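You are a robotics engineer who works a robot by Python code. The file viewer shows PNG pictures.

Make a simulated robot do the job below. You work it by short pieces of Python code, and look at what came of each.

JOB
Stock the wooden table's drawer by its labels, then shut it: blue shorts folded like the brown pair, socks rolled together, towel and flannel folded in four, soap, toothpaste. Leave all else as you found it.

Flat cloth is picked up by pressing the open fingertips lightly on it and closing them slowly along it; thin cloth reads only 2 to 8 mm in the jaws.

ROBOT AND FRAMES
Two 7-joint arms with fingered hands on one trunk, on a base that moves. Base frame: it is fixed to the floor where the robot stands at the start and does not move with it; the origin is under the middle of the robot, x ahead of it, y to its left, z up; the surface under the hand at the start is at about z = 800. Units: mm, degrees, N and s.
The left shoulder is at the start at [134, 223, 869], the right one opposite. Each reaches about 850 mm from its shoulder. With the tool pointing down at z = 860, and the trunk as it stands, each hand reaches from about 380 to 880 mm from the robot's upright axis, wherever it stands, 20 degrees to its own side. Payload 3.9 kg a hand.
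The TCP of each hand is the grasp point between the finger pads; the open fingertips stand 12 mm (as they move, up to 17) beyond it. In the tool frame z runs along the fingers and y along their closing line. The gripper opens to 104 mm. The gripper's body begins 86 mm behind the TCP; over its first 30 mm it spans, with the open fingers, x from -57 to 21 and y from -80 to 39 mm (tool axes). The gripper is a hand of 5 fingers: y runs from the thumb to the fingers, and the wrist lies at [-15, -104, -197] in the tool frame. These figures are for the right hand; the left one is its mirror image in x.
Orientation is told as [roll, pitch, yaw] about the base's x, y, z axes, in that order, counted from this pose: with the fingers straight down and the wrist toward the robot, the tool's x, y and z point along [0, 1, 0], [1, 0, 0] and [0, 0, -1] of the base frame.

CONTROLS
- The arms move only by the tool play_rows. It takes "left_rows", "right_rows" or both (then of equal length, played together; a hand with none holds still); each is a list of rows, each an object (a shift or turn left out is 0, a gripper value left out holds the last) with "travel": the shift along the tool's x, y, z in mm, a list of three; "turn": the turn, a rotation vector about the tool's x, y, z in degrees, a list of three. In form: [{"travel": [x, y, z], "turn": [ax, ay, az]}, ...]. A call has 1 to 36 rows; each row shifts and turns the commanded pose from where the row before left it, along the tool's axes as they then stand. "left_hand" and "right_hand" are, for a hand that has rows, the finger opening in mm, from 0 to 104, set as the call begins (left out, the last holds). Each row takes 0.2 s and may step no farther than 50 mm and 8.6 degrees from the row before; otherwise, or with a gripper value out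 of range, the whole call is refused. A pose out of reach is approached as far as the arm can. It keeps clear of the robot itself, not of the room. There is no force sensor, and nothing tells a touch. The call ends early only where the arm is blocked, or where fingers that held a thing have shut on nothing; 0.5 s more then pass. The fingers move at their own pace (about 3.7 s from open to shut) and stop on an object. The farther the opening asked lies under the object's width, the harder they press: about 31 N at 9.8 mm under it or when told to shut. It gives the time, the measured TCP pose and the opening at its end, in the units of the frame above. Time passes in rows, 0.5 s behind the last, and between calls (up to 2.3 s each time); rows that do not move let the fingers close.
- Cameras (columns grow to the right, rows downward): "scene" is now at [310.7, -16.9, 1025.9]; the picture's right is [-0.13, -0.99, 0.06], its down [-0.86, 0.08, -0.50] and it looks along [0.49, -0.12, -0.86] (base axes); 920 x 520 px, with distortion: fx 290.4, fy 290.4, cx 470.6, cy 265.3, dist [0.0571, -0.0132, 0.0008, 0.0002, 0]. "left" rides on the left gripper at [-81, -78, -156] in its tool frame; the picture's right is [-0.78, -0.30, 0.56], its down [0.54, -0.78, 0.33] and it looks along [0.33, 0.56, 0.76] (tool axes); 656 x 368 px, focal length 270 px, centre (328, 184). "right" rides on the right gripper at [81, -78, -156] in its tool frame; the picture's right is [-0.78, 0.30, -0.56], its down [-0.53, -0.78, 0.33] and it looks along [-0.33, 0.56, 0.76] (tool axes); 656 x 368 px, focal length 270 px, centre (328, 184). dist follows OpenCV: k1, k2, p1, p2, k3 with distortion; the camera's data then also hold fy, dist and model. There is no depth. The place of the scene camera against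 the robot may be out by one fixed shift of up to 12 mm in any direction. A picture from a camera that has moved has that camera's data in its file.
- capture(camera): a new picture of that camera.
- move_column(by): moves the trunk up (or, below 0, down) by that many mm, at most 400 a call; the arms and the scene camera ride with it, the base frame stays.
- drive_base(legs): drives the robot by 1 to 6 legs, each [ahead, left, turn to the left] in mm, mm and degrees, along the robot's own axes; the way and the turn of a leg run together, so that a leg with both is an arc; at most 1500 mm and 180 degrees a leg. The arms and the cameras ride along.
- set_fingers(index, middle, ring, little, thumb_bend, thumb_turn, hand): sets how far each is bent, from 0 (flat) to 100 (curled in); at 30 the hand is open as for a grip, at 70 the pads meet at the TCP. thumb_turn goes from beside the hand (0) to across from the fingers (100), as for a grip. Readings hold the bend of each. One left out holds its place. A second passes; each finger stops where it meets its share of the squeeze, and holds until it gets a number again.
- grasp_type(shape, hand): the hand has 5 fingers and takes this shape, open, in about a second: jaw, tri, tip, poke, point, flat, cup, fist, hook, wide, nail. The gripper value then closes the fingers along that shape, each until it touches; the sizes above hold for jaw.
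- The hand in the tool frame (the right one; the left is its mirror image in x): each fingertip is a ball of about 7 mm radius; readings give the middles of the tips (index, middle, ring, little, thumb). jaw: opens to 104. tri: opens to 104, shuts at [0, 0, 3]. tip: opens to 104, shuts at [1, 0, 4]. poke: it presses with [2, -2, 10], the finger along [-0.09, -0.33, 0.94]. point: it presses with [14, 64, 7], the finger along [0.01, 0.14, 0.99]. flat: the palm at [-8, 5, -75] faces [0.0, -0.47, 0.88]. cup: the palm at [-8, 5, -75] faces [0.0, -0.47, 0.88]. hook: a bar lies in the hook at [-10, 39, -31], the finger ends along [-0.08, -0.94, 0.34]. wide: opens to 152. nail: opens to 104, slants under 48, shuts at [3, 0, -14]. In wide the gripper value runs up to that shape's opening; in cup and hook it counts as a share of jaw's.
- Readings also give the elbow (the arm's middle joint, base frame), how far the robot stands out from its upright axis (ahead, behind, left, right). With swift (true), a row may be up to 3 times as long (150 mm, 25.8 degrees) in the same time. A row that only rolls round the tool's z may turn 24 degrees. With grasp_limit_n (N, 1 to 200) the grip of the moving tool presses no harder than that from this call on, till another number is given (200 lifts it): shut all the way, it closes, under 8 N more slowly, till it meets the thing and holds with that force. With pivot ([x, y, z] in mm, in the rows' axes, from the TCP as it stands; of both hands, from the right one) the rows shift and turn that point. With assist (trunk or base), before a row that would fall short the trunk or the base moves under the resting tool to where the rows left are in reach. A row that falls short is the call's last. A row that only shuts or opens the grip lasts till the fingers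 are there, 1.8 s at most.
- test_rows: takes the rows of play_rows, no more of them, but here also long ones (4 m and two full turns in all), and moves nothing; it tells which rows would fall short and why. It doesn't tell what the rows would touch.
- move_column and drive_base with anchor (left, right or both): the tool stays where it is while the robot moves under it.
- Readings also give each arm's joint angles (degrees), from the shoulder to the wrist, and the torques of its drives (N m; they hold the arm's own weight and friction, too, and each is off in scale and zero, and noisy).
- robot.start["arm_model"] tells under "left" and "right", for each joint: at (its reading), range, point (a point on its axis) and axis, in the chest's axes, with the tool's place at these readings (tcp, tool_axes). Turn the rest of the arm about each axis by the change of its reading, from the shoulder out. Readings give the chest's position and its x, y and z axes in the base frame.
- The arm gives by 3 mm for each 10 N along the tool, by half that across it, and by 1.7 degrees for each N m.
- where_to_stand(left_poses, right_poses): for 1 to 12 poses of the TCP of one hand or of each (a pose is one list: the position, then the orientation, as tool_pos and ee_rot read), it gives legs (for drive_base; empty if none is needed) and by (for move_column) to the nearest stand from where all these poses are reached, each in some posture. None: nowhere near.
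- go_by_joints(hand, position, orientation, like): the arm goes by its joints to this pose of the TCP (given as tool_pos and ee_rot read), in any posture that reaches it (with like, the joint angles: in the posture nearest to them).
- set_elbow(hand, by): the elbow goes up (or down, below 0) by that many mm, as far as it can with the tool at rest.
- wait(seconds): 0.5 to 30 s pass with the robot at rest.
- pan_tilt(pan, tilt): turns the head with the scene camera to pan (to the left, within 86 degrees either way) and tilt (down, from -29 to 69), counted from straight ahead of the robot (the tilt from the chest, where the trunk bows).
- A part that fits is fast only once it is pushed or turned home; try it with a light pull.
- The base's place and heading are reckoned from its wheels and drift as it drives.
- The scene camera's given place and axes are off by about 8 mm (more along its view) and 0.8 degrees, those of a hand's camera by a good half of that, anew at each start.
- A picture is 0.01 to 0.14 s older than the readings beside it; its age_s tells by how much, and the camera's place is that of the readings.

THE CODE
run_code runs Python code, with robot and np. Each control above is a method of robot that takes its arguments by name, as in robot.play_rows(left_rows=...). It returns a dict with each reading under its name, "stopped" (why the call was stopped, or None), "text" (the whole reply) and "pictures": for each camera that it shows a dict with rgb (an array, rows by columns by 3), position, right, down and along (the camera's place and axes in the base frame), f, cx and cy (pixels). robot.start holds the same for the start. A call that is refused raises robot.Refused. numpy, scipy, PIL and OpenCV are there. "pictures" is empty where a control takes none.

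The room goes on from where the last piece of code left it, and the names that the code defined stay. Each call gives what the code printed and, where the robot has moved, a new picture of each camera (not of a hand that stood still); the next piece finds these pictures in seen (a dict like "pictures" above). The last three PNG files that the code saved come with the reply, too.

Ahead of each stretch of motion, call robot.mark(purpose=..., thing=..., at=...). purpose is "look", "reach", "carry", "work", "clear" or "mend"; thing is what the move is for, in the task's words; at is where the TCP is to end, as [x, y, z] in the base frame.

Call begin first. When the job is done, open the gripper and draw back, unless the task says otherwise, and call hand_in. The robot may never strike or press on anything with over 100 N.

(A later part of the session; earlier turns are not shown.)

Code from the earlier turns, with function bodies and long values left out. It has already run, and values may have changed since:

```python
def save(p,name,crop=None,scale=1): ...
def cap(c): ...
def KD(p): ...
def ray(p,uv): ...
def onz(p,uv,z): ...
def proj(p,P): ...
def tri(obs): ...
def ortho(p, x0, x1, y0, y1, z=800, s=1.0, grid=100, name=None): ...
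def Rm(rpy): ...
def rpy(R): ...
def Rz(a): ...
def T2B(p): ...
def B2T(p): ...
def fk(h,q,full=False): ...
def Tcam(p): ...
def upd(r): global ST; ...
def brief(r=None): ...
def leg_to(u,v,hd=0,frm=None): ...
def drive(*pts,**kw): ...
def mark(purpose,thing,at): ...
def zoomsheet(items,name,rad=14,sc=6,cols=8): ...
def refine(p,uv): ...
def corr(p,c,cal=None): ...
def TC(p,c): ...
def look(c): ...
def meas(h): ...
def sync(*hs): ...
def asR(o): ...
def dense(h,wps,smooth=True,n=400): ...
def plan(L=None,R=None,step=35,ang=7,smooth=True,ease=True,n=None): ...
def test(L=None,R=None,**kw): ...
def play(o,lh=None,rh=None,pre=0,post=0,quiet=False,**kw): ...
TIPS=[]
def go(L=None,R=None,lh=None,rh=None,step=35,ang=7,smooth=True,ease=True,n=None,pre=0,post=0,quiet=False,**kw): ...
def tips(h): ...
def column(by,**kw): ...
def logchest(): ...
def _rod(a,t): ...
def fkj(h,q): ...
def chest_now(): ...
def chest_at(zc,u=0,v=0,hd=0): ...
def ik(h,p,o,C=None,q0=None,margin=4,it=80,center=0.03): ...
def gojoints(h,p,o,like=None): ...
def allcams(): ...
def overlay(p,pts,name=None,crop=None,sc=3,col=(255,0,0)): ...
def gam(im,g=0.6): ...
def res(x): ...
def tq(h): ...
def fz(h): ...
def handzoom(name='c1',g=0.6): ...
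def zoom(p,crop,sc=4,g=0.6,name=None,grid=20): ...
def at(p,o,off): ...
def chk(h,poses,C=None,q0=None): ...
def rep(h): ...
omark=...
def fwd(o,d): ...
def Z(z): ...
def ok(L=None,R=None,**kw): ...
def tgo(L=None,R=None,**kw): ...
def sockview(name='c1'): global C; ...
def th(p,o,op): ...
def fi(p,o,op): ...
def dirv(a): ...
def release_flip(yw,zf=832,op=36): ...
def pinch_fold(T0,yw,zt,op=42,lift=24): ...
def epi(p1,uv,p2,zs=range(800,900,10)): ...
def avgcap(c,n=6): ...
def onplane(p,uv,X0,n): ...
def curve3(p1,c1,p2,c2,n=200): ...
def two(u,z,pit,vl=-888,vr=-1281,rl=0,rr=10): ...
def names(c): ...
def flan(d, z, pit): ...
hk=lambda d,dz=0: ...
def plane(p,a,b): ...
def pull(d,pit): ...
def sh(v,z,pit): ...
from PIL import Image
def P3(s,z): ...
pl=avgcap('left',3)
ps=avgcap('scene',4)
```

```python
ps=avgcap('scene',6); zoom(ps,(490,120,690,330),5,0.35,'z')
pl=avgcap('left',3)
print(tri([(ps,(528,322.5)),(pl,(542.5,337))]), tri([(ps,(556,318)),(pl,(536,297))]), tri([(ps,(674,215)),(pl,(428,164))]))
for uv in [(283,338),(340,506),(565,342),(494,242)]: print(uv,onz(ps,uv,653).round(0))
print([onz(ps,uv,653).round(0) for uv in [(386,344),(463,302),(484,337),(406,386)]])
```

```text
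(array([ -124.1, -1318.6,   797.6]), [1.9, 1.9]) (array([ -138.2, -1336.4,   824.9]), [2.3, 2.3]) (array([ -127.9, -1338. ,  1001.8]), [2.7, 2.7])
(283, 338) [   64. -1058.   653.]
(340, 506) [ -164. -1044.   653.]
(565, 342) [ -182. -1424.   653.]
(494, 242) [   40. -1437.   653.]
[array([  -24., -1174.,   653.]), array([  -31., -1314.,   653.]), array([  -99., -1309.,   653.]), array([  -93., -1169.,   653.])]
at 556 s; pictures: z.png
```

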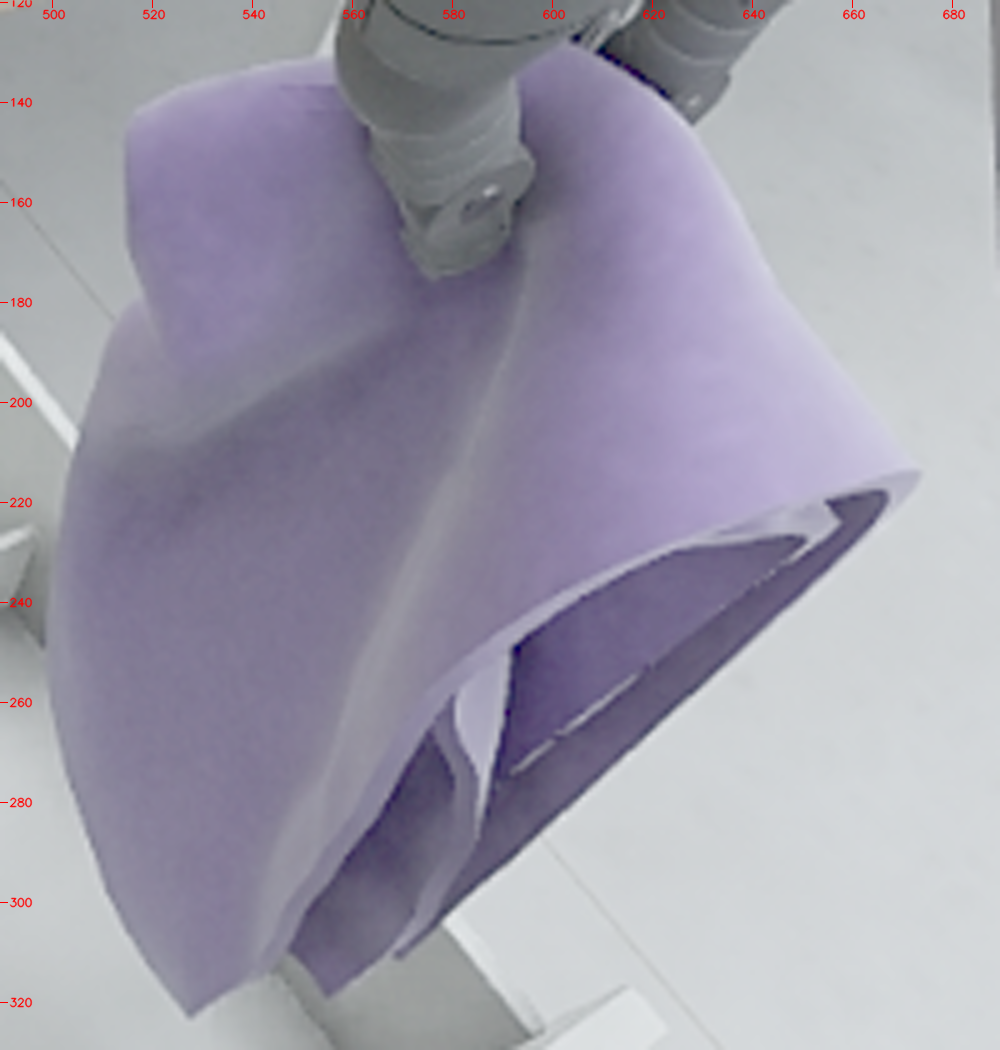

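```python
mark('carry','towel',(-47,-1132,680))
r=tgo(L=[((-57,-1366,925),[0,-21,-93]),((-57,-1345,885),[0,-21,-93]),((-55,-1290,830),[0,-20,-93]),((-52,-1225,770),[0,-19,-93]),((-49,-1168,715),[0,-18,-93]),((-47,-1134,684),[0,-17,-93])],step=24,post=1); rep('left')
pl=avgcap('left',4); ps=avgcap('scene',4)
zoom(ps,(260,200,640,520),3,0.5,'z'); save(gam(pl['rgb'],0.5),'l',scale=2)
```

```text
left err [-0.4 -0.  -0. ]
t=560.8 stopped=None base(T)=[ -346.2 -1098.5] hd=-1.2 chest=[ -287.5 -1099.6   973.3] trunk=[-101.0, 290.0] out=[620.0, 450.0, 490.0, 610.0]
 left p=[  -47.4 -1134.    684. ] o=[  0.2 -17.1 -93.1] open=0.0 elbow=[  18.8 -687.   923. ] q=[ 100.   40. -112.  137.   46.  -24.   24.]
 right p=[  198.8 -1510.4   929.7] o=[  0.2 -14.1  19.9] open=86.1 elbow=[ -205.7 -1646.1   975. ] q=[114.  83. -73. 102.  97. -62.  -1.]
left cmd [  -47. -1134.   684.] err [-0.4 -0.  -0. ] open 0.0 tq [12.1 -0.2  3.8  2.5]
[[  -53.1 -1142.7   681.8]
 [  -36.1 -1141.2   680. ]
 [  -20.4 -1133.4   684.6]
 [  -49.9 -1121.5   676.5]]
at 561 s; pictures: scene, left, z.png, l.png
```

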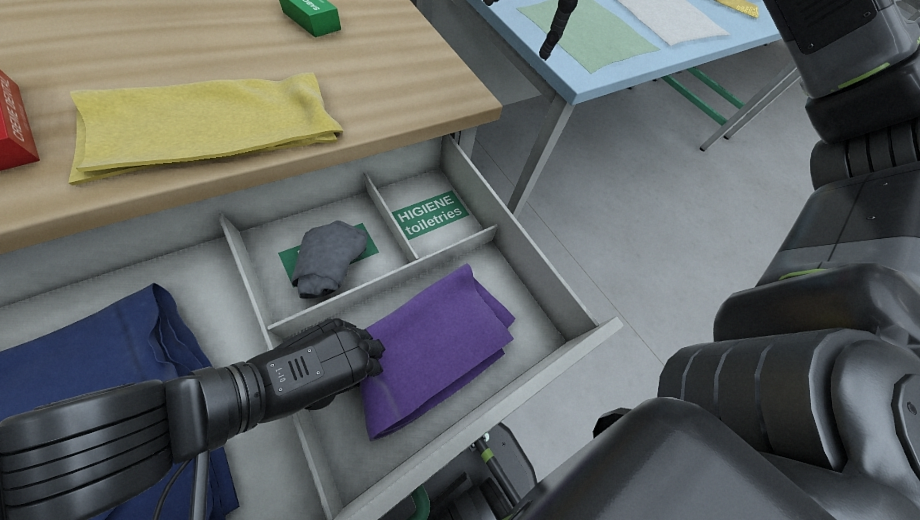

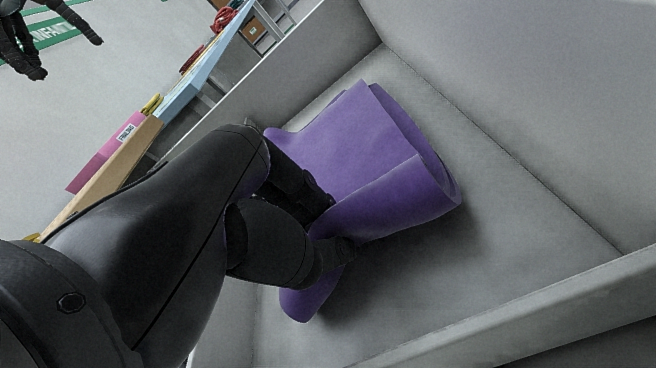

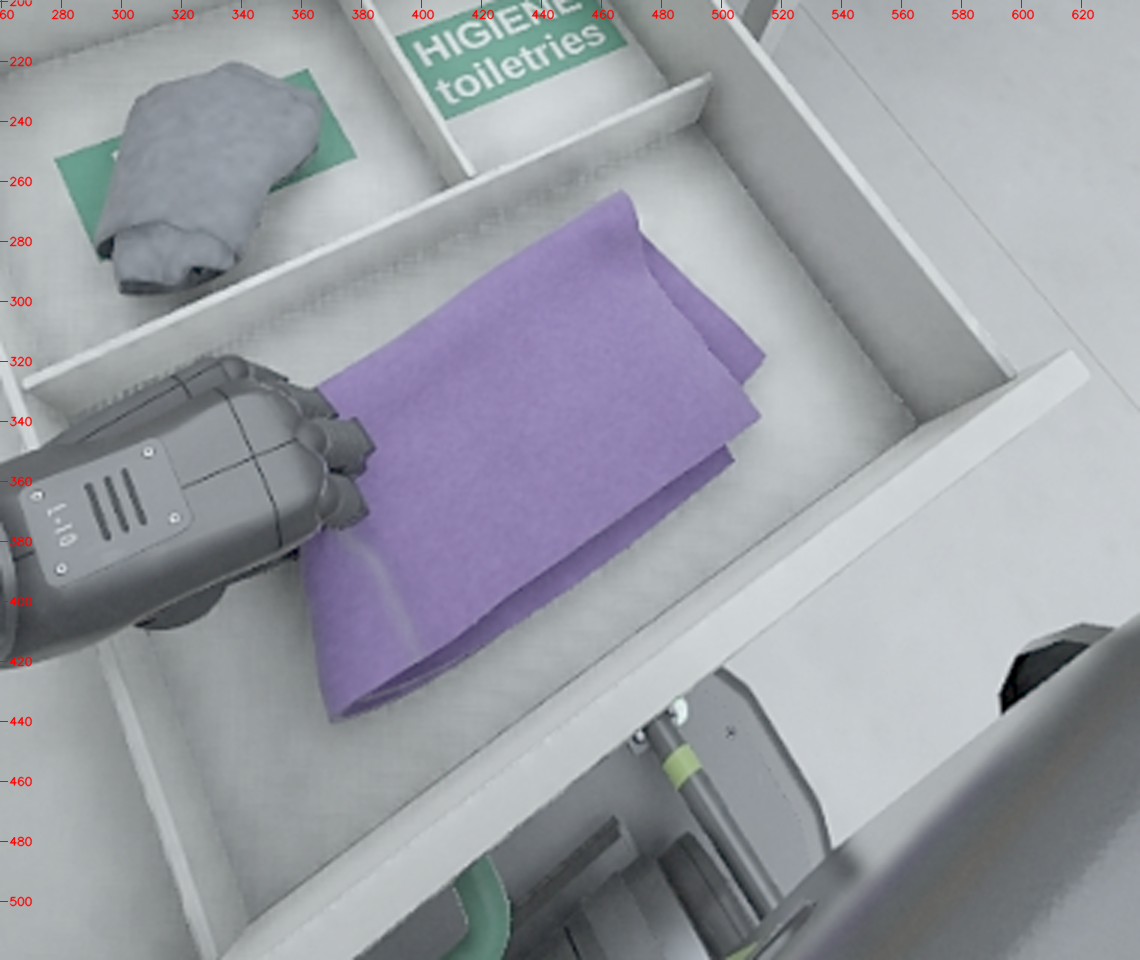

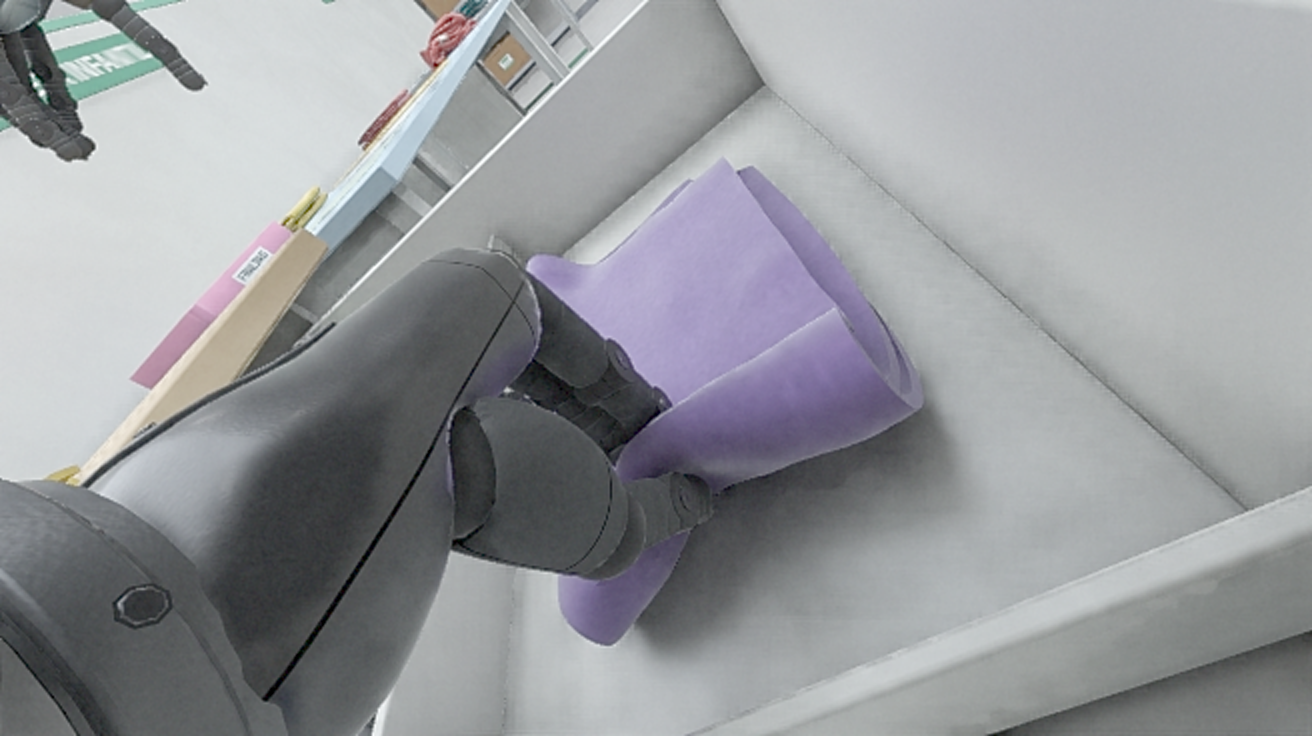

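```python
mark('clear','towel',(-40,-1120,800))
r=tgo(L=[((-47,-1131,675),[0,-17,-93])],n=2,ease=False,quiet=True)
r=tgo(L=[((-47,-1121,679),[0,-16,-93])],lh=46,n=8,ease=False,quiet=True); rep('left')
r=tgo(L=[((-46,-1116,715),[0,-16,-93]),((-35,-1112,790),[0,-14,-93]),((40,-1105,865),[0,-10,-94]),((150,-1100,895),[0,-6,-95])],step=35); rep('left')
ps=avgcap('scene',6); pl=avgcap('left',4)
zoom(ps,(260,200,640,520),3,0.5,'z')
```

```text
left cmd [  -47. -1121.   679.] err [-0.1 -0.7 -1.4] open 46.1 tq [12.2 -1.   4.3  3.6]
[[  -55.1 -1151.7   682.4]
 [  -37.9 -1152.6   682.6]
 [  -22.1 -1152.9   687.4]
 [  -45.7 -1093.2   665.9]]
left err [-0.9 -0.5 -0.5]
t=566.8 stopped=None base(T)=[ -346.2 -1098.5] hd=-1.2 chest=[ -287.9 -1099.6   975.2] trunk=[-101.0, 290.0] out=[620.0, 440.0, 460.0, 610.0]
 left p=[  149.1 -1100.5   894.5] o=[ -0.1  -6.1 -95.1] open=46.1 elbow=[  21.4 -714.4 1061. ] q=[128.  34. -97.  97. 133. -57. -39.]
 right p=[  198.8 -1510.4   929.6] o=[  0.1 -14.1  19.9] open=86.1 elbow=[ -207.7 -1645.6   977. ] q=[114.  83. -73. 102.  97. -62.  -1.]
left cmd [  150. -1100.   895.] err [-0.9 -0.5 -0.5] open 46.1 tq [16.6 -1.4  6.1 -1.2]
[[  139.9 -1130.6   893.9]
 [  157.  -1132.2   894.1]
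 [  173.6 -1132.4   898. ]
 [  151.8 -1070.6   888.1]]
at 567 s; pictures: scene, left, z.png
```

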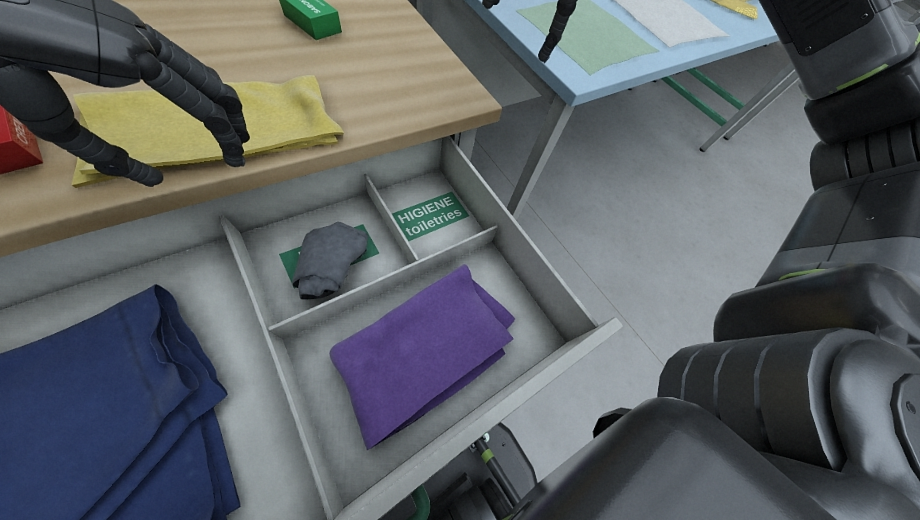

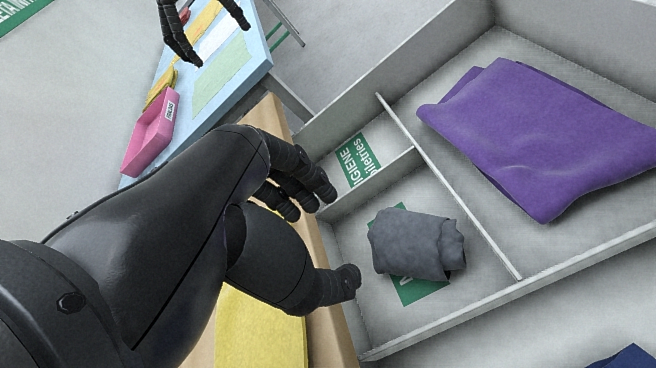

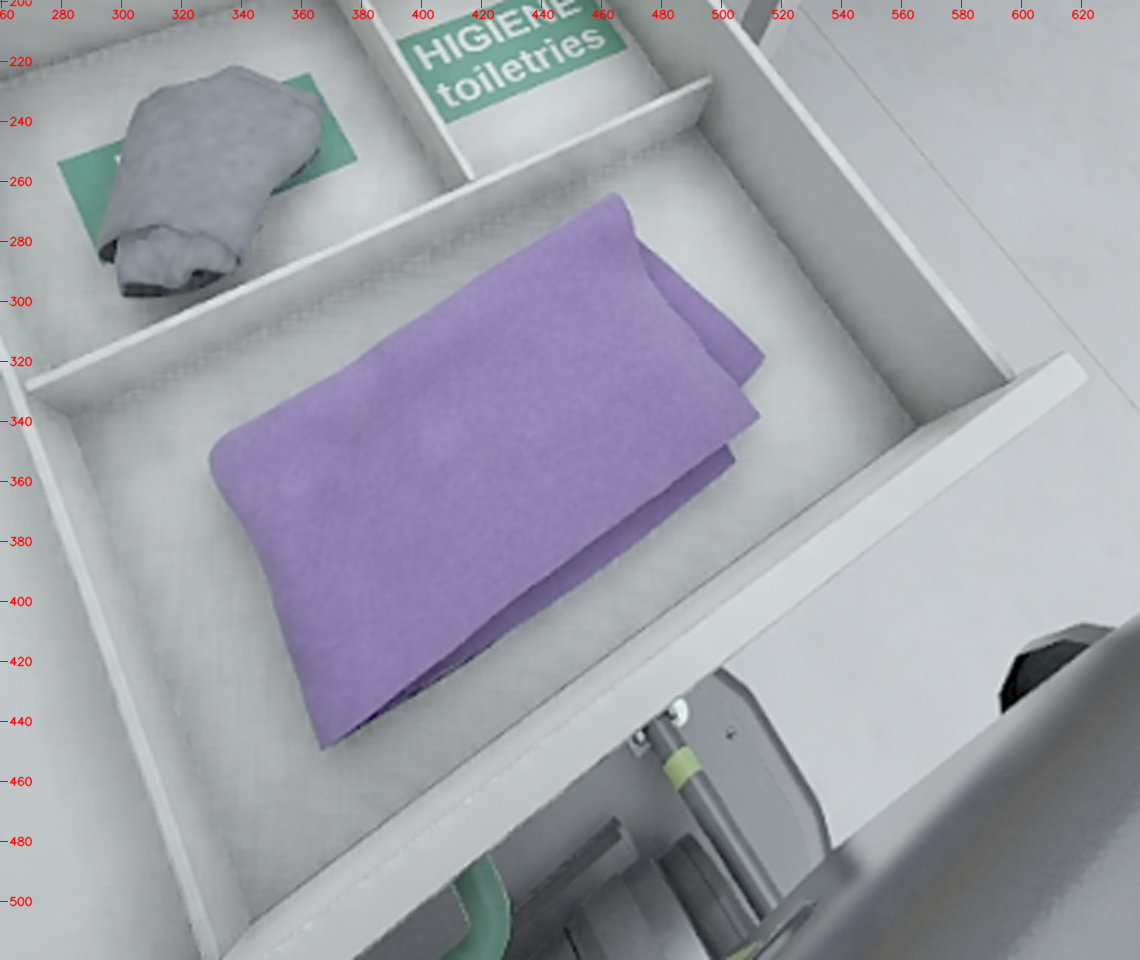

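```python
pr=avgcap('right',5)
save(omark(ps,(200,460,-1330,-920),[],z=806,s=3),'s')
save(omark(pr,(200,460,-1330,-920),[],z=806,s=3),'r')
save(omark(ps,(-200,280,-1460,-1020),[],z=665,s=2),'z')
print(tri([(ps,(467,265)),(pl,(418,112))]), tri([(ps,(331,352)),(pl,(543,222))]), tri([(ps,(512,338)),(pl,(499,58))]))
```

```text
(array([   16.7, -1350.1,   672.3]), [3.9, 3.9]) (array([    5.3, -1100.3,   659.9]), [3.9, 3.9]) (array([ -128.8, -1342.3,   661.6]), [3.8, 3.8])
at 567 s; pictures: s.png, r.png, z.png
```

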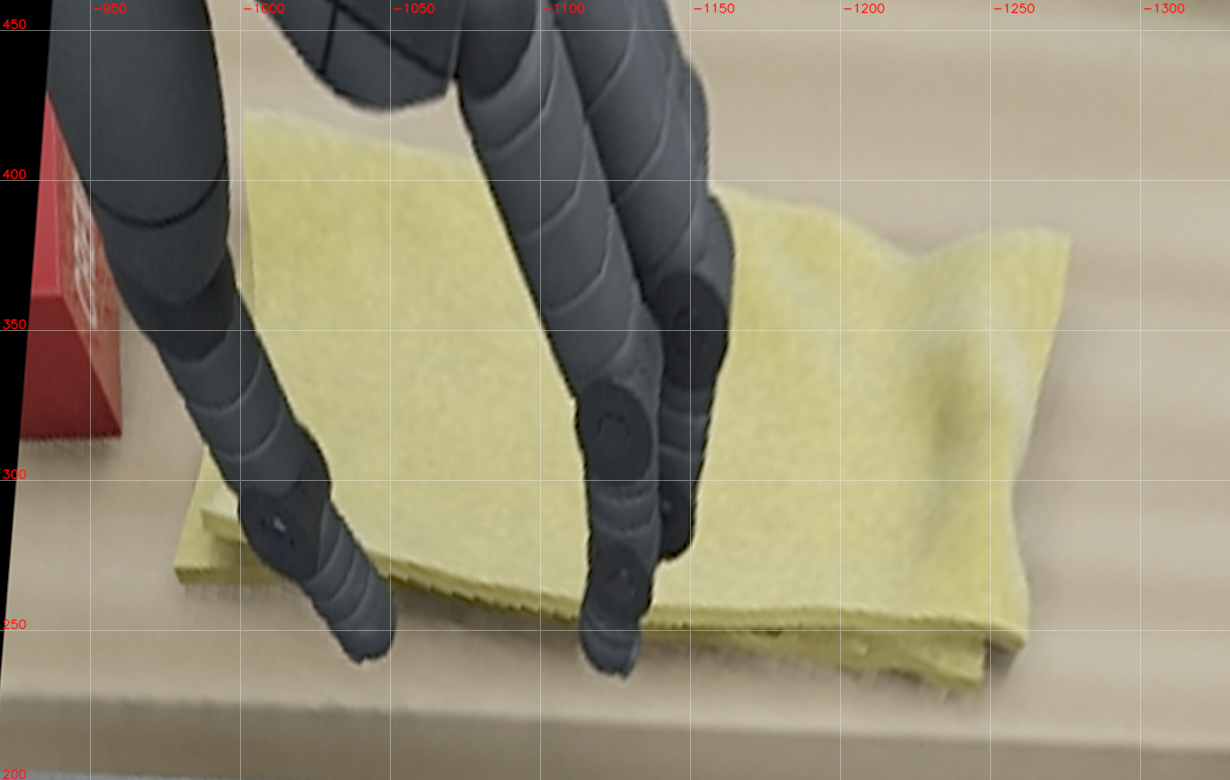

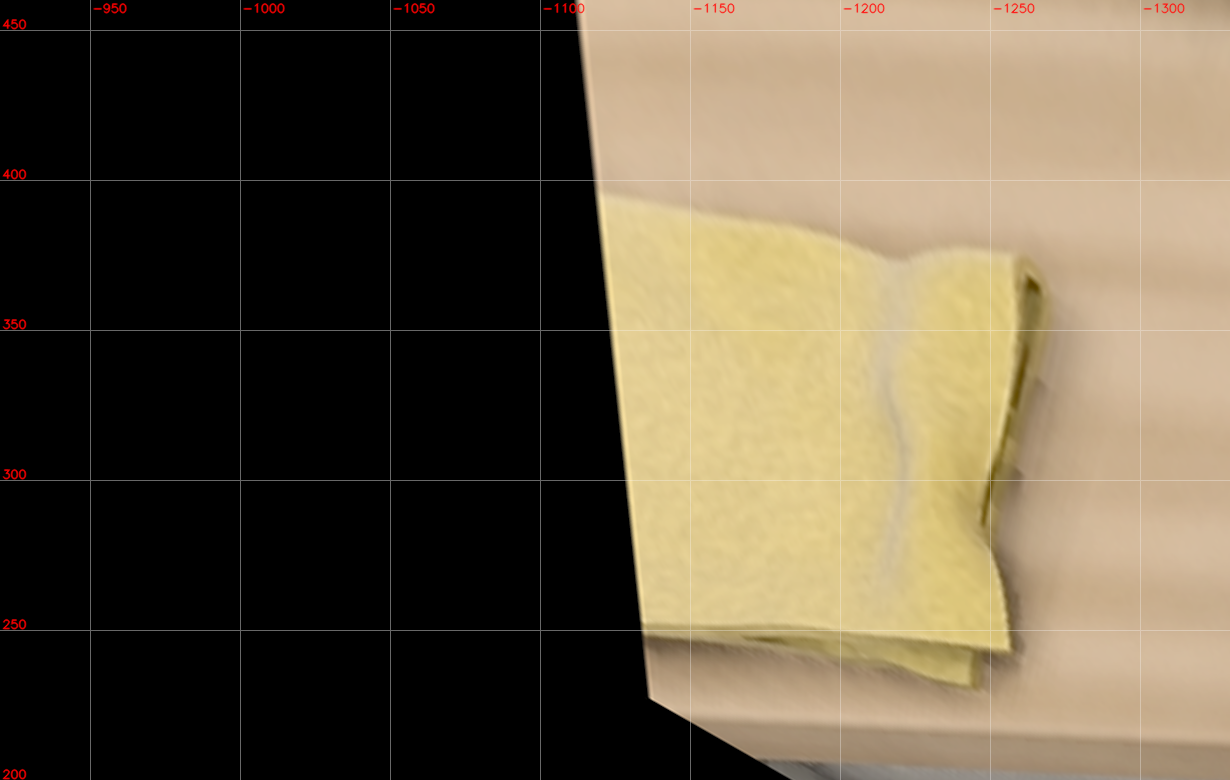

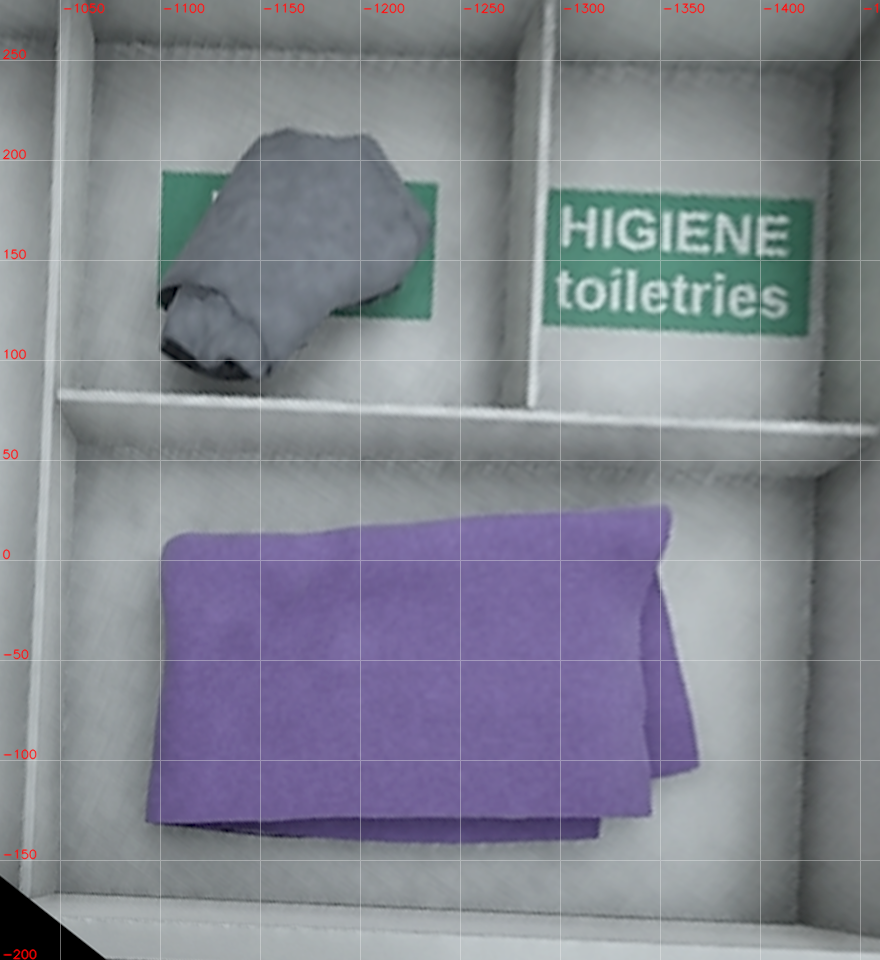

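```python
chk('left',[((330,-1128,812),[0,-1,-98.5]),((330,-1128,812),[3,-1,-98.5]),((330,-1128,812),[5,-1,-98.5]),((325,-1128,900),[5,-10,-98.5]),((300,-1140,960),[3,-10,-96])])
chk('right',[((330,-1128,812),[0,-1,81.5]),((325,-1128,900),[0,-10,81.5]),((100,-1128,950),[0,-10,85]),((-55,-1130,800),[0,-15,88]),((-55,-1290,690),[0,-15,88])])
T=[t for t in TIPS if t[1]=='jaw']
print(len(T)); 
print(T[-1])
```

```text
l [  330 -1128   812] [0, -1, -98.5] err 0.0 [107.  -4. -65.  20. 103. -88. -73.] elb [  78. -922.  972.] wr [  361. -1023.  1007.]
   l [  330 -1128   812] [3, -1, -98.5] err 0.0 [103.   1. -60.  32.  96. -86. -69.] elb [  80. -897.  953.] wr [  351. -1022.  1008.]
   l [  330 -1128   812] [5, -1, -98.5] err 0.0 [102.   3. -58.  37.  94. -84. -67.] elb [  80. -885.  945.] wr [  344. -1021.  1008.]
   l [  325 -1128   900] [5, -10, -98.5] err 0.0 [107.   3. -51.  36.  99. -89. -65.] elb [  81. -879.  976.] wr [ 343. -992. 1077.]
   l [  300 -1140   960] [3, -10, -96] err 0.2 [111.   4. -51.  40. 100. -90. -55.] elb [  78. -876. 1003.] wr [  319. -1004.  1137.]
   r [  330 -1128   812] [0, -1, 81.5] err 0.0 [102.  11. -66.  47.  99. -78. -50.] elb [   66. -1375.   944.] wr [  329. -1237.  1007.]
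   r [  325 -1128   900] [0, -10, 81.5] err 0.0 [104.  13. -54.  49.  99. -83. -47.] elb [   65. -1385.   961.] wr [  319. -1266.  1076.]
   r [  100 -1128   950] [0, -10, 85] err 0.0 [102.  34. -51. 109. 106. -79.  -8.] elb [   20. -1498.   950.] wr [  103. -1266.  1126.]
   r [  -55 -1130   800] [0, -15, 88] err 23.8 [ 77.  47. -57. 140.  94. -61.  -6.] elb [  -53. -1555.   855.] wr [   -7. -1276.   964.]
   r [  -55 -1290   690] [0, -15, 88] err 0.0 [ 44.  89. -54. 137. 119. -39. -69.] elb [ -244. -1650.   951.] wr [  -45. -1442.   854.]
214
('left', 'jaw', 46.1, array([[ -6.5,  30.5,   3.9],
       [ 10.7,  30.6,   3.7],
       [ 27.2,  29.8,  -0.4],
       [ 43.2,  32. , -12.2],
       [  0. , -30.6,   3.2]]))
at 567 s; pictures: none, as the robot has not moved
```

```python
seen_o={}
for t in T:
    k=int(round(t[2]/6))
    seen_o[k]=t
for k in sorted(seen_o):
    t=seen_o[k]; print(t[0][0],round(t[2]),'idx',t[3][0][1:],'mid',t[3][1][1:],'ring',t[3][2][1:],'th',t[3][4][1:])
```

```text
l 0 idx [7.9 4.5] mid [4.  5.8] ring [-3.8 -2.4] th [-13.3   3.7]
l 3 idx [4.9 3.9] mid [0.8 4.1] ring [ 0.9 -0.4] th [-14.6   1.5]
r 20 idx [19.   4.4] mid [16.1  3.6] ring [17.4  0.4] th [-18.2   2.4]
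l 27 idx [20.   3.9] mid [20.   3.4] ring [19.   0.9] th [-20.8   3.2]
r 32 idx [22.7  4.4] mid [22.8  3.1] ring [23.   0.7] th [-22.6   3. ]
l 36 idx [24.8  4.1] mid [25.   3.8] ring [25.7 -0.2] th [-26.4   3.4]
l 45 idx [29.2  4.2] mid [28.9  4.2] ring [29.2  0. ] th [-29.5   2.2]
l 46 idx [30.5  3.9] mid [30.6  3.7] ring [29.8 -0.4] th [-30.6   3.2]
r 53 idx [34.4  3.6] mid [34.  4.] ring [34.9  1.4] th [-34.5   3.1]
l 59 idx [37.7  3.6] mid [37.   4.6] ring [37.   0.1] th [-37.    3.2]
r 64 idx [38.9  4.5] mid [39.4  4.2] ring [39.3  0.8] th [-40.1   3.3]
r 69 idx [42.5  4.5] mid [41.6  3.2] ring [42.7  0.5] th [-43.3   2.8]
r 77 idx [45.8  4.7] mid [44.8  3. ] ring [45.7 -0.2] th [-47.7   3.4]
r 99 idx [58.   2.7] mid [59.3  4.4] ring [59.6  0.7] th [-58.6   2.5]
r 102 idx [59.   2.7] mid [59.2  4. ] ring [58.   0.7] th [-58.9   1.1]
at 567 s; pictures: none, as the robot has not moved
```

```python
mark('reach','flannel',(330,-1128,845))
of=[0.5,-1,-98.5]
r=tgo(L=[((270,-1118,880),[0.5,-3,-97]),((330,-1128,845),of)],lh=104,n=9); rep('left')
pl=avgcap('left',5)
save(omark(pl,(200,460,-1330,-920),[t for t in tips('left')],z=807,s=3),'l')
```

```text
left err [-0.9  0.8 -0.2]
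t=569.7 stopped=None base(T)=[ -346.2 -1098.5] hd=-1.2 chest=[ -286.7 -1100.1   973.9] trunk=[-101.0, 290.0] out=[750.0, 440.0, 280.0, 610.0]
 left p=[  329.1 -1127.2   844.8] o=[  0.6  -1.1 -98.4] open=96.6 elbow=[  77.3 -903.  1009. ] q=[115.   0. -94.  25. 133. -83. -72.]
 right p=[  199.  -1510.2   929.8] o=[  0.1 -14.1  19.9] open=86.1 elbow=[ -206.7 -1645.9   976. ] q=[114.  83. -73. 102.  97. -62.  -1.]
left cmd [  330. -1128.   845.] err [-0.9  0.8 -0.2] open 96.6 tq [22.2 -1.1  2.7 -0.3]
[[  314.9 -1183.8   842.1]
 [  331.  -1187.5   842.4]
 [  346.4 -1190.6   845.8]
 [  337.6 -1068.8   842.3]]
at 571 s; pictures: scene, left, l.png
```

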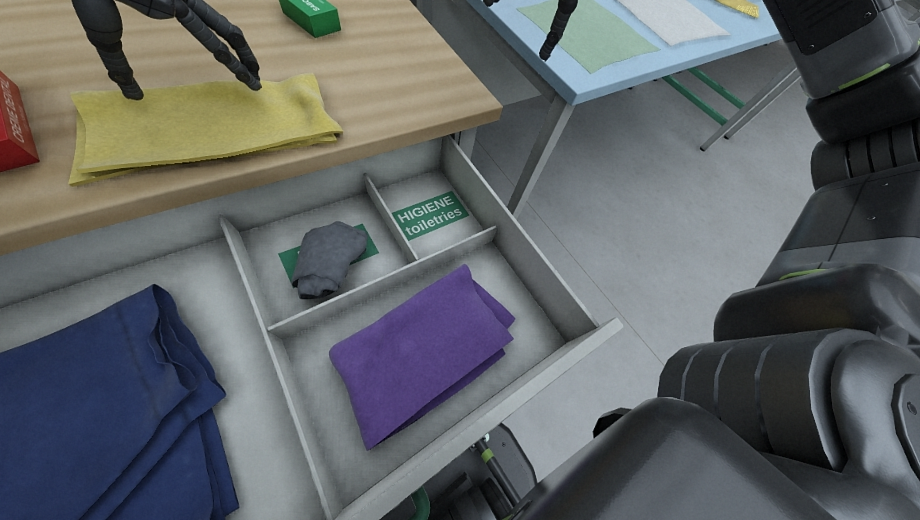

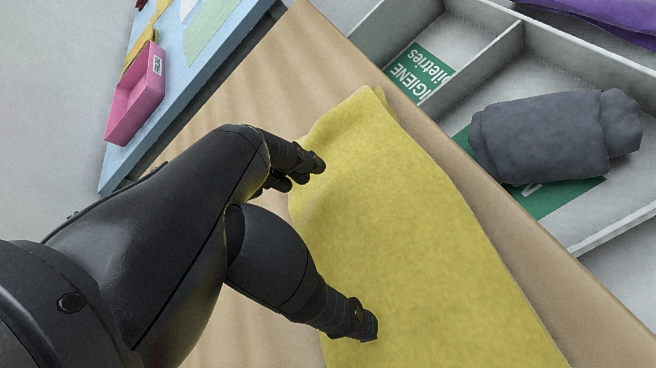

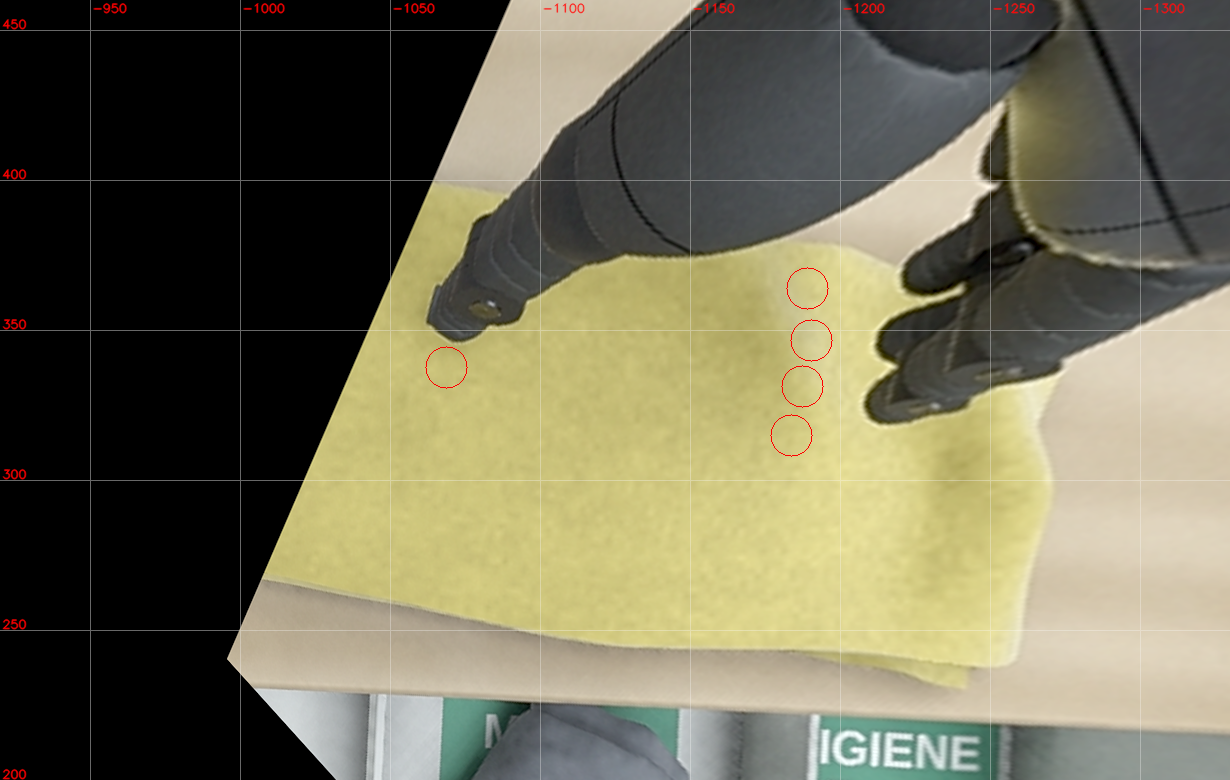

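```python
mark('reach','flannel',(329,-1129,812))
r=tgo(L=[((329,-1129,822),of),((329,-1129,811.5),of)],step=12,post=1,quiet=True); rep('left')
e=meas('left')[0][2]-811.5
print(e)
```

```text
left cmd [  329.  -1129.    811.5] err [-1.4 -0.   3.4] open 96.6 tq [18.  -1.5  1.5  0.2]
[[  313.5 -1185.6   812.2]
 [  329.6 -1189.3   812.6]
 [  345.  -1192.4   816.1]
 [  336.3 -1070.1   812.5]]
3.3999999999999773
at 574 s; pictures: scene, left
```

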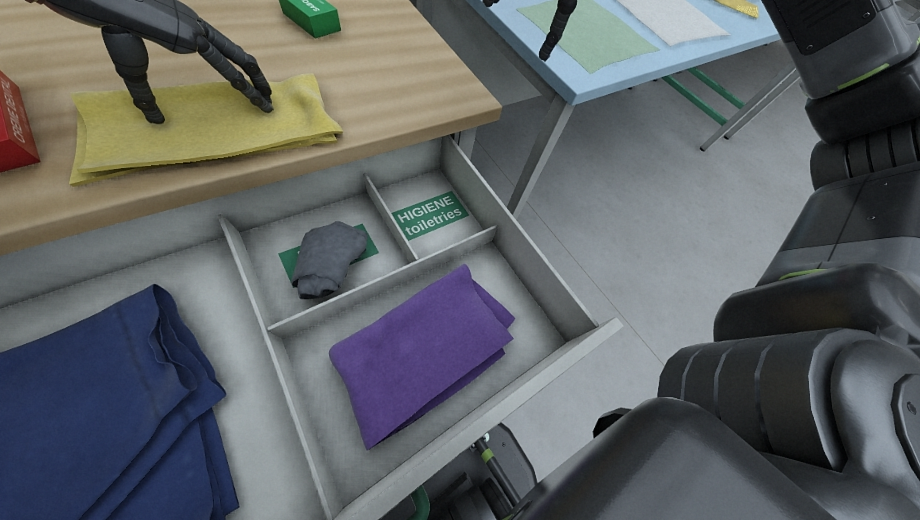

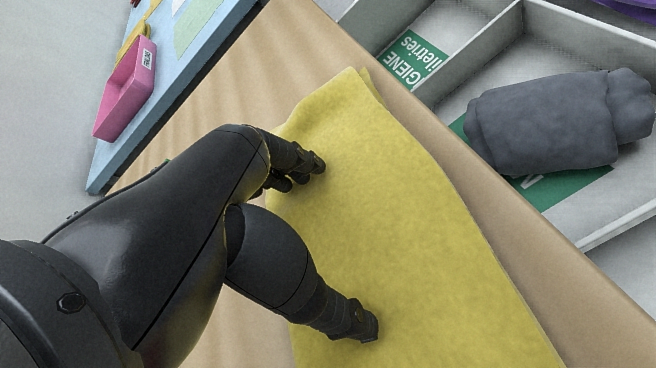

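```python
mark('work','flannel',(329,-1129,813))
r=tgo(L=[((329,-1129,813.5),of)],lh=0,n=16,ease=False,post=4); rep('left')
pl=avgcap('left',4); ps=avgcap('scene',4)
zoom(ps,(60,40,360,200),4,0.6,'s'); zoom(pl,(240,60,560,368),3,0.6,'l')
```

```text
left err [-1.2  1.   3.4]
t=582.8 stopped=None base(T)=[ -346.2 -1098.5] hd=-1.2 chest=[ -287.9 -1099.9   974. ] trunk=[-101.0, 290.0] out=[750.0, 450.0, 280.0, 610.0]
 left p=[  327.8 -1128.    816.9] o=[  0.7  -1.1 -98.4] open=0.0 elbow=[  79.5 -894.3  994. ] q=[113.   1. -93.  29. 131. -80. -72.]
 right p=[  198.6 -1510.3   930.1] o=[  0.1 -14.1  19.9] open=86.1 elbow=[ -206.7 -1645.9   976. ] q=[114.  83. -73. 102.  97. -62.  -1.]
left cmd [  329.  -1129.    813.5] err [-1.2  1.   3.4] open 0.0 tq [16.5 -2.1  1.3  0.4]
[[  322.4 -1124.    814.8]
 [  339.2 -1128.9   813. ]
 [  354.3 -1132.9   815.6]
 [  331.3 -1101.3   813.4]]
at 583 s; pictures: scene, left, s.png, l.png
```

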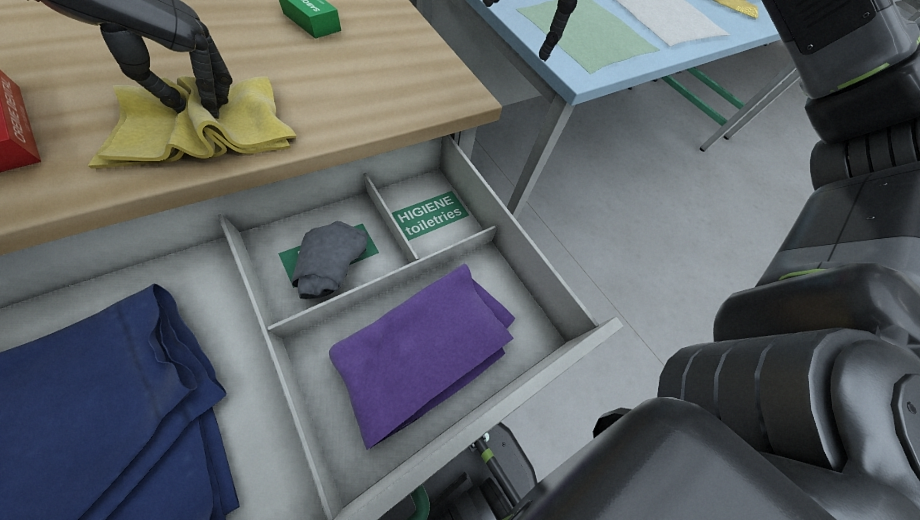

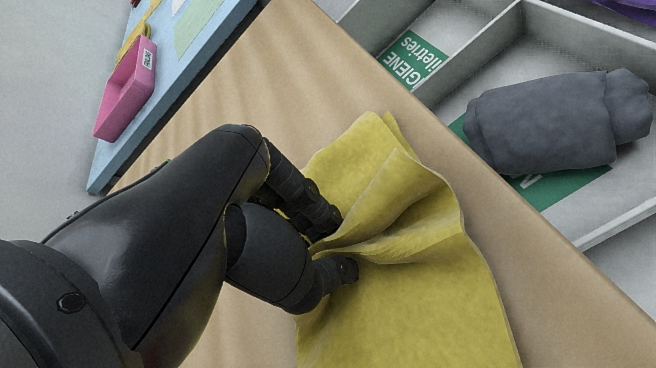

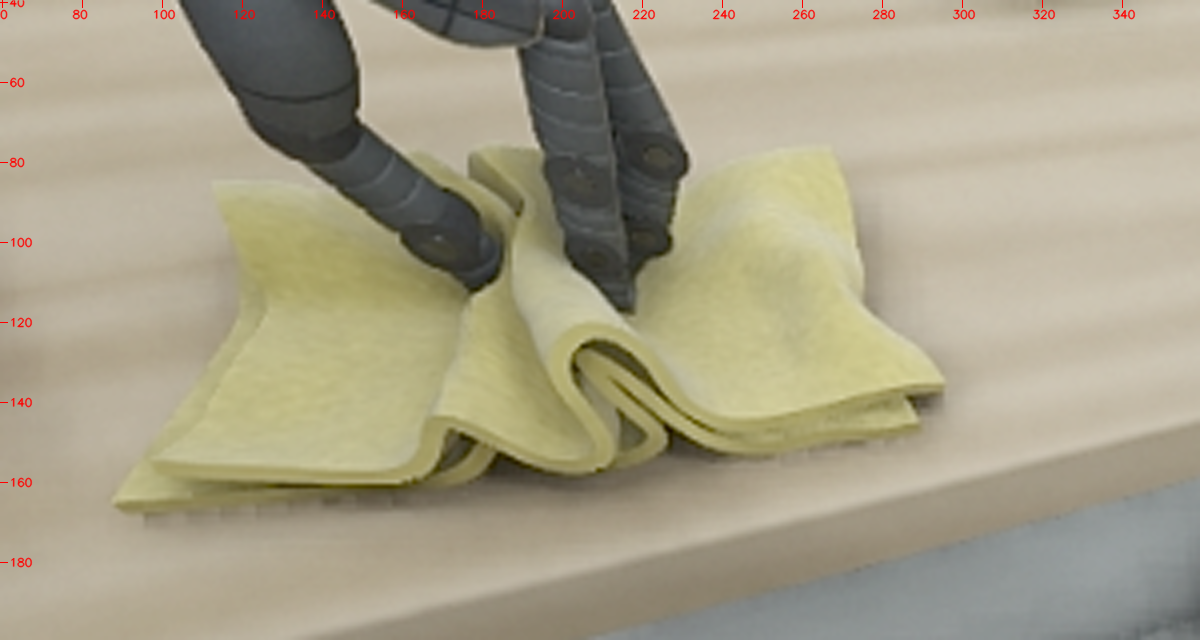

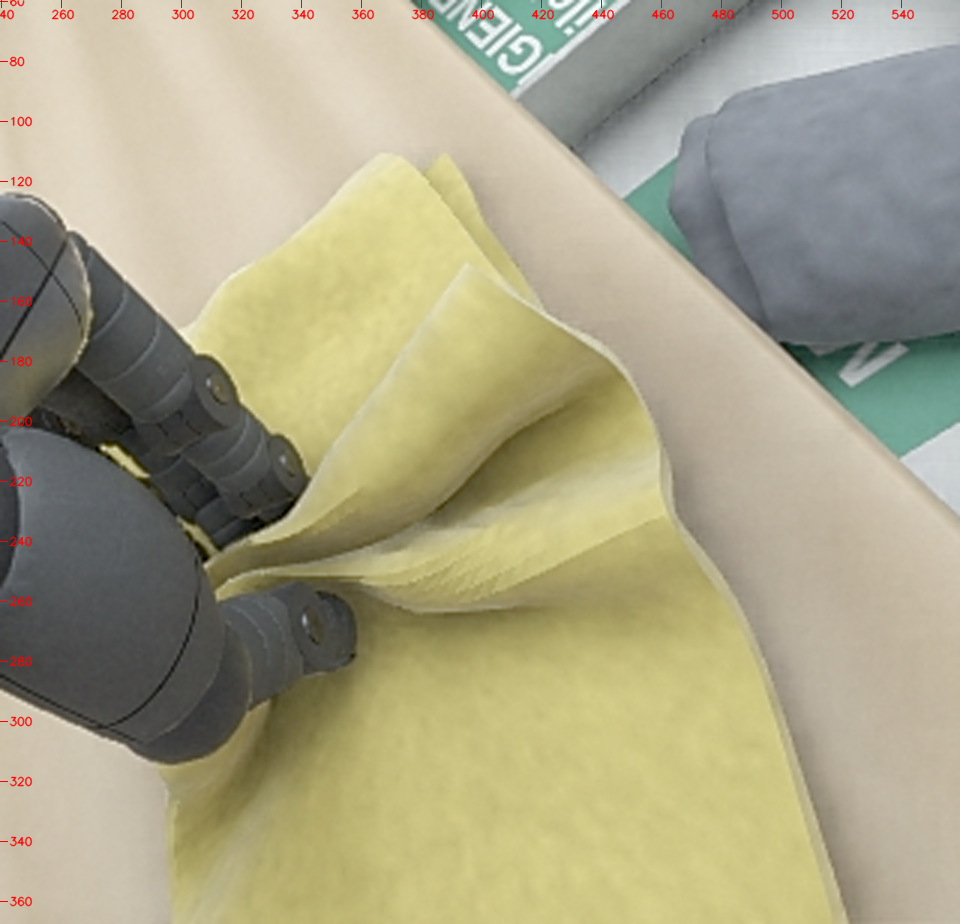

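```python
mark('mend','flannel',(329,-1129,824))
r=tgo(L=[((329,-1129,812.5),of)],lh=104,n=17,ease=False,post=1,quiet=True); rep('left')
ps=avgcap('scene',4); zoom(ps,(60,40,360,200),4,0.6,'s')
```

```text
left cmd [  329.  -1129.    812.5] err [-1.   0.7  2.7] open 92.5 tq [18.2 -1.9  1.7  0. ]
[[  314.4 -1177.4   812.1]
 [  329.9 -1187.8   813.2]
 [  346.6 -1189.9   816.7]
 [  336.6 -1071.1   811.7]]
at 589 s; pictures: scene, left, s.png
```

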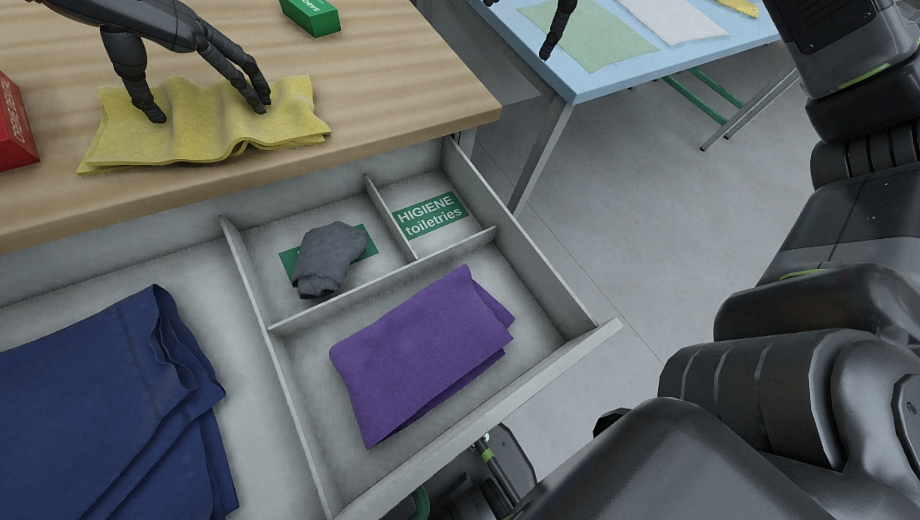

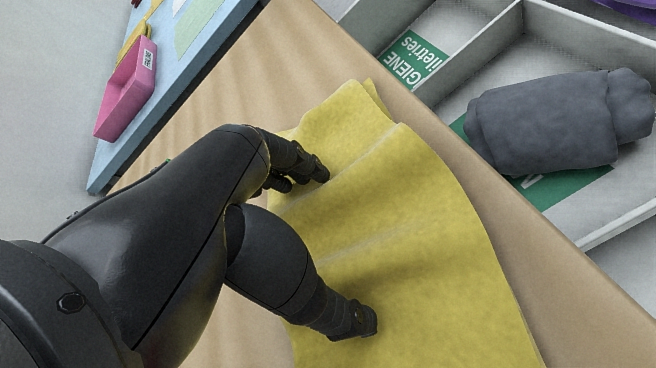

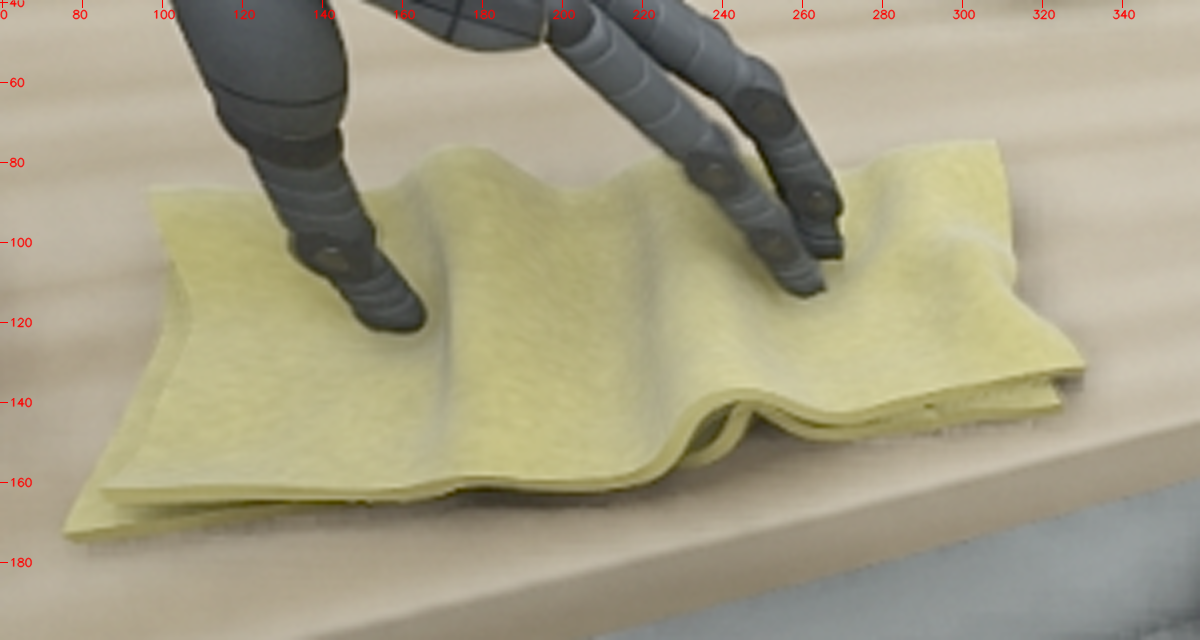

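```python
for uv in [(178,78),(178,120),(180,158),(232,80),(238,110),(246,137)]: print(uv,onz(ps,uv,816).round(0))
for uv in [(97,87),(76,173),(85,162),(308,75),(330,133),(324,142)]: print(uv,onz(ps,uv,806).round(0))
r=tgo(L=[((329,-1129,836),of)],n=2,ease=False,quiet=True)
r=tgo(L=[((330,-1129,838),of),((330,-1129,830),of)],lh=54,n=7,ease=False,quiet=True)
r=tgo(L=[((330,-1129,812),of)],n=3,ease=False,post=1,quiet=True); rep('left')
ps=avgcap('scene',4); zoom(ps,(60,40,360,200),4,0.6,'s')
```

```text
(178, 78) [  401. -1112.   816.]
(178, 120) [  320. -1092.   816.]
(180, 158) [  257. -1077.   816.]
(232, 80) [  379. -1169.   816.]
(238, 110) [  317. -1156.   816.]
(246, 137) [  266. -1148.   816.]
(97, 87) [  425. -1027.   806.]
(76, 173) [ 284. -985.  806.]
(85, 162) [ 298. -995.  806.]
(308, 75) [  379. -1268.   806.]
(330, 133) [  249. -1245.   806.]
(324, 142) [  235. -1230.   806.]
left cmd [  330. -1129.   812.] err [-1.  -0.3  4.5] open 54.1 tq [15.7 -2.   0.6  0.7]
[[  318.3 -1161.7   812.6]
 [  334.6 -1165.    813.1]
 [  352.3 -1168.9   817.2]
 [  335.4 -1094.6   812.9]]
at 596 s; pictures: scene, left, s.png
```

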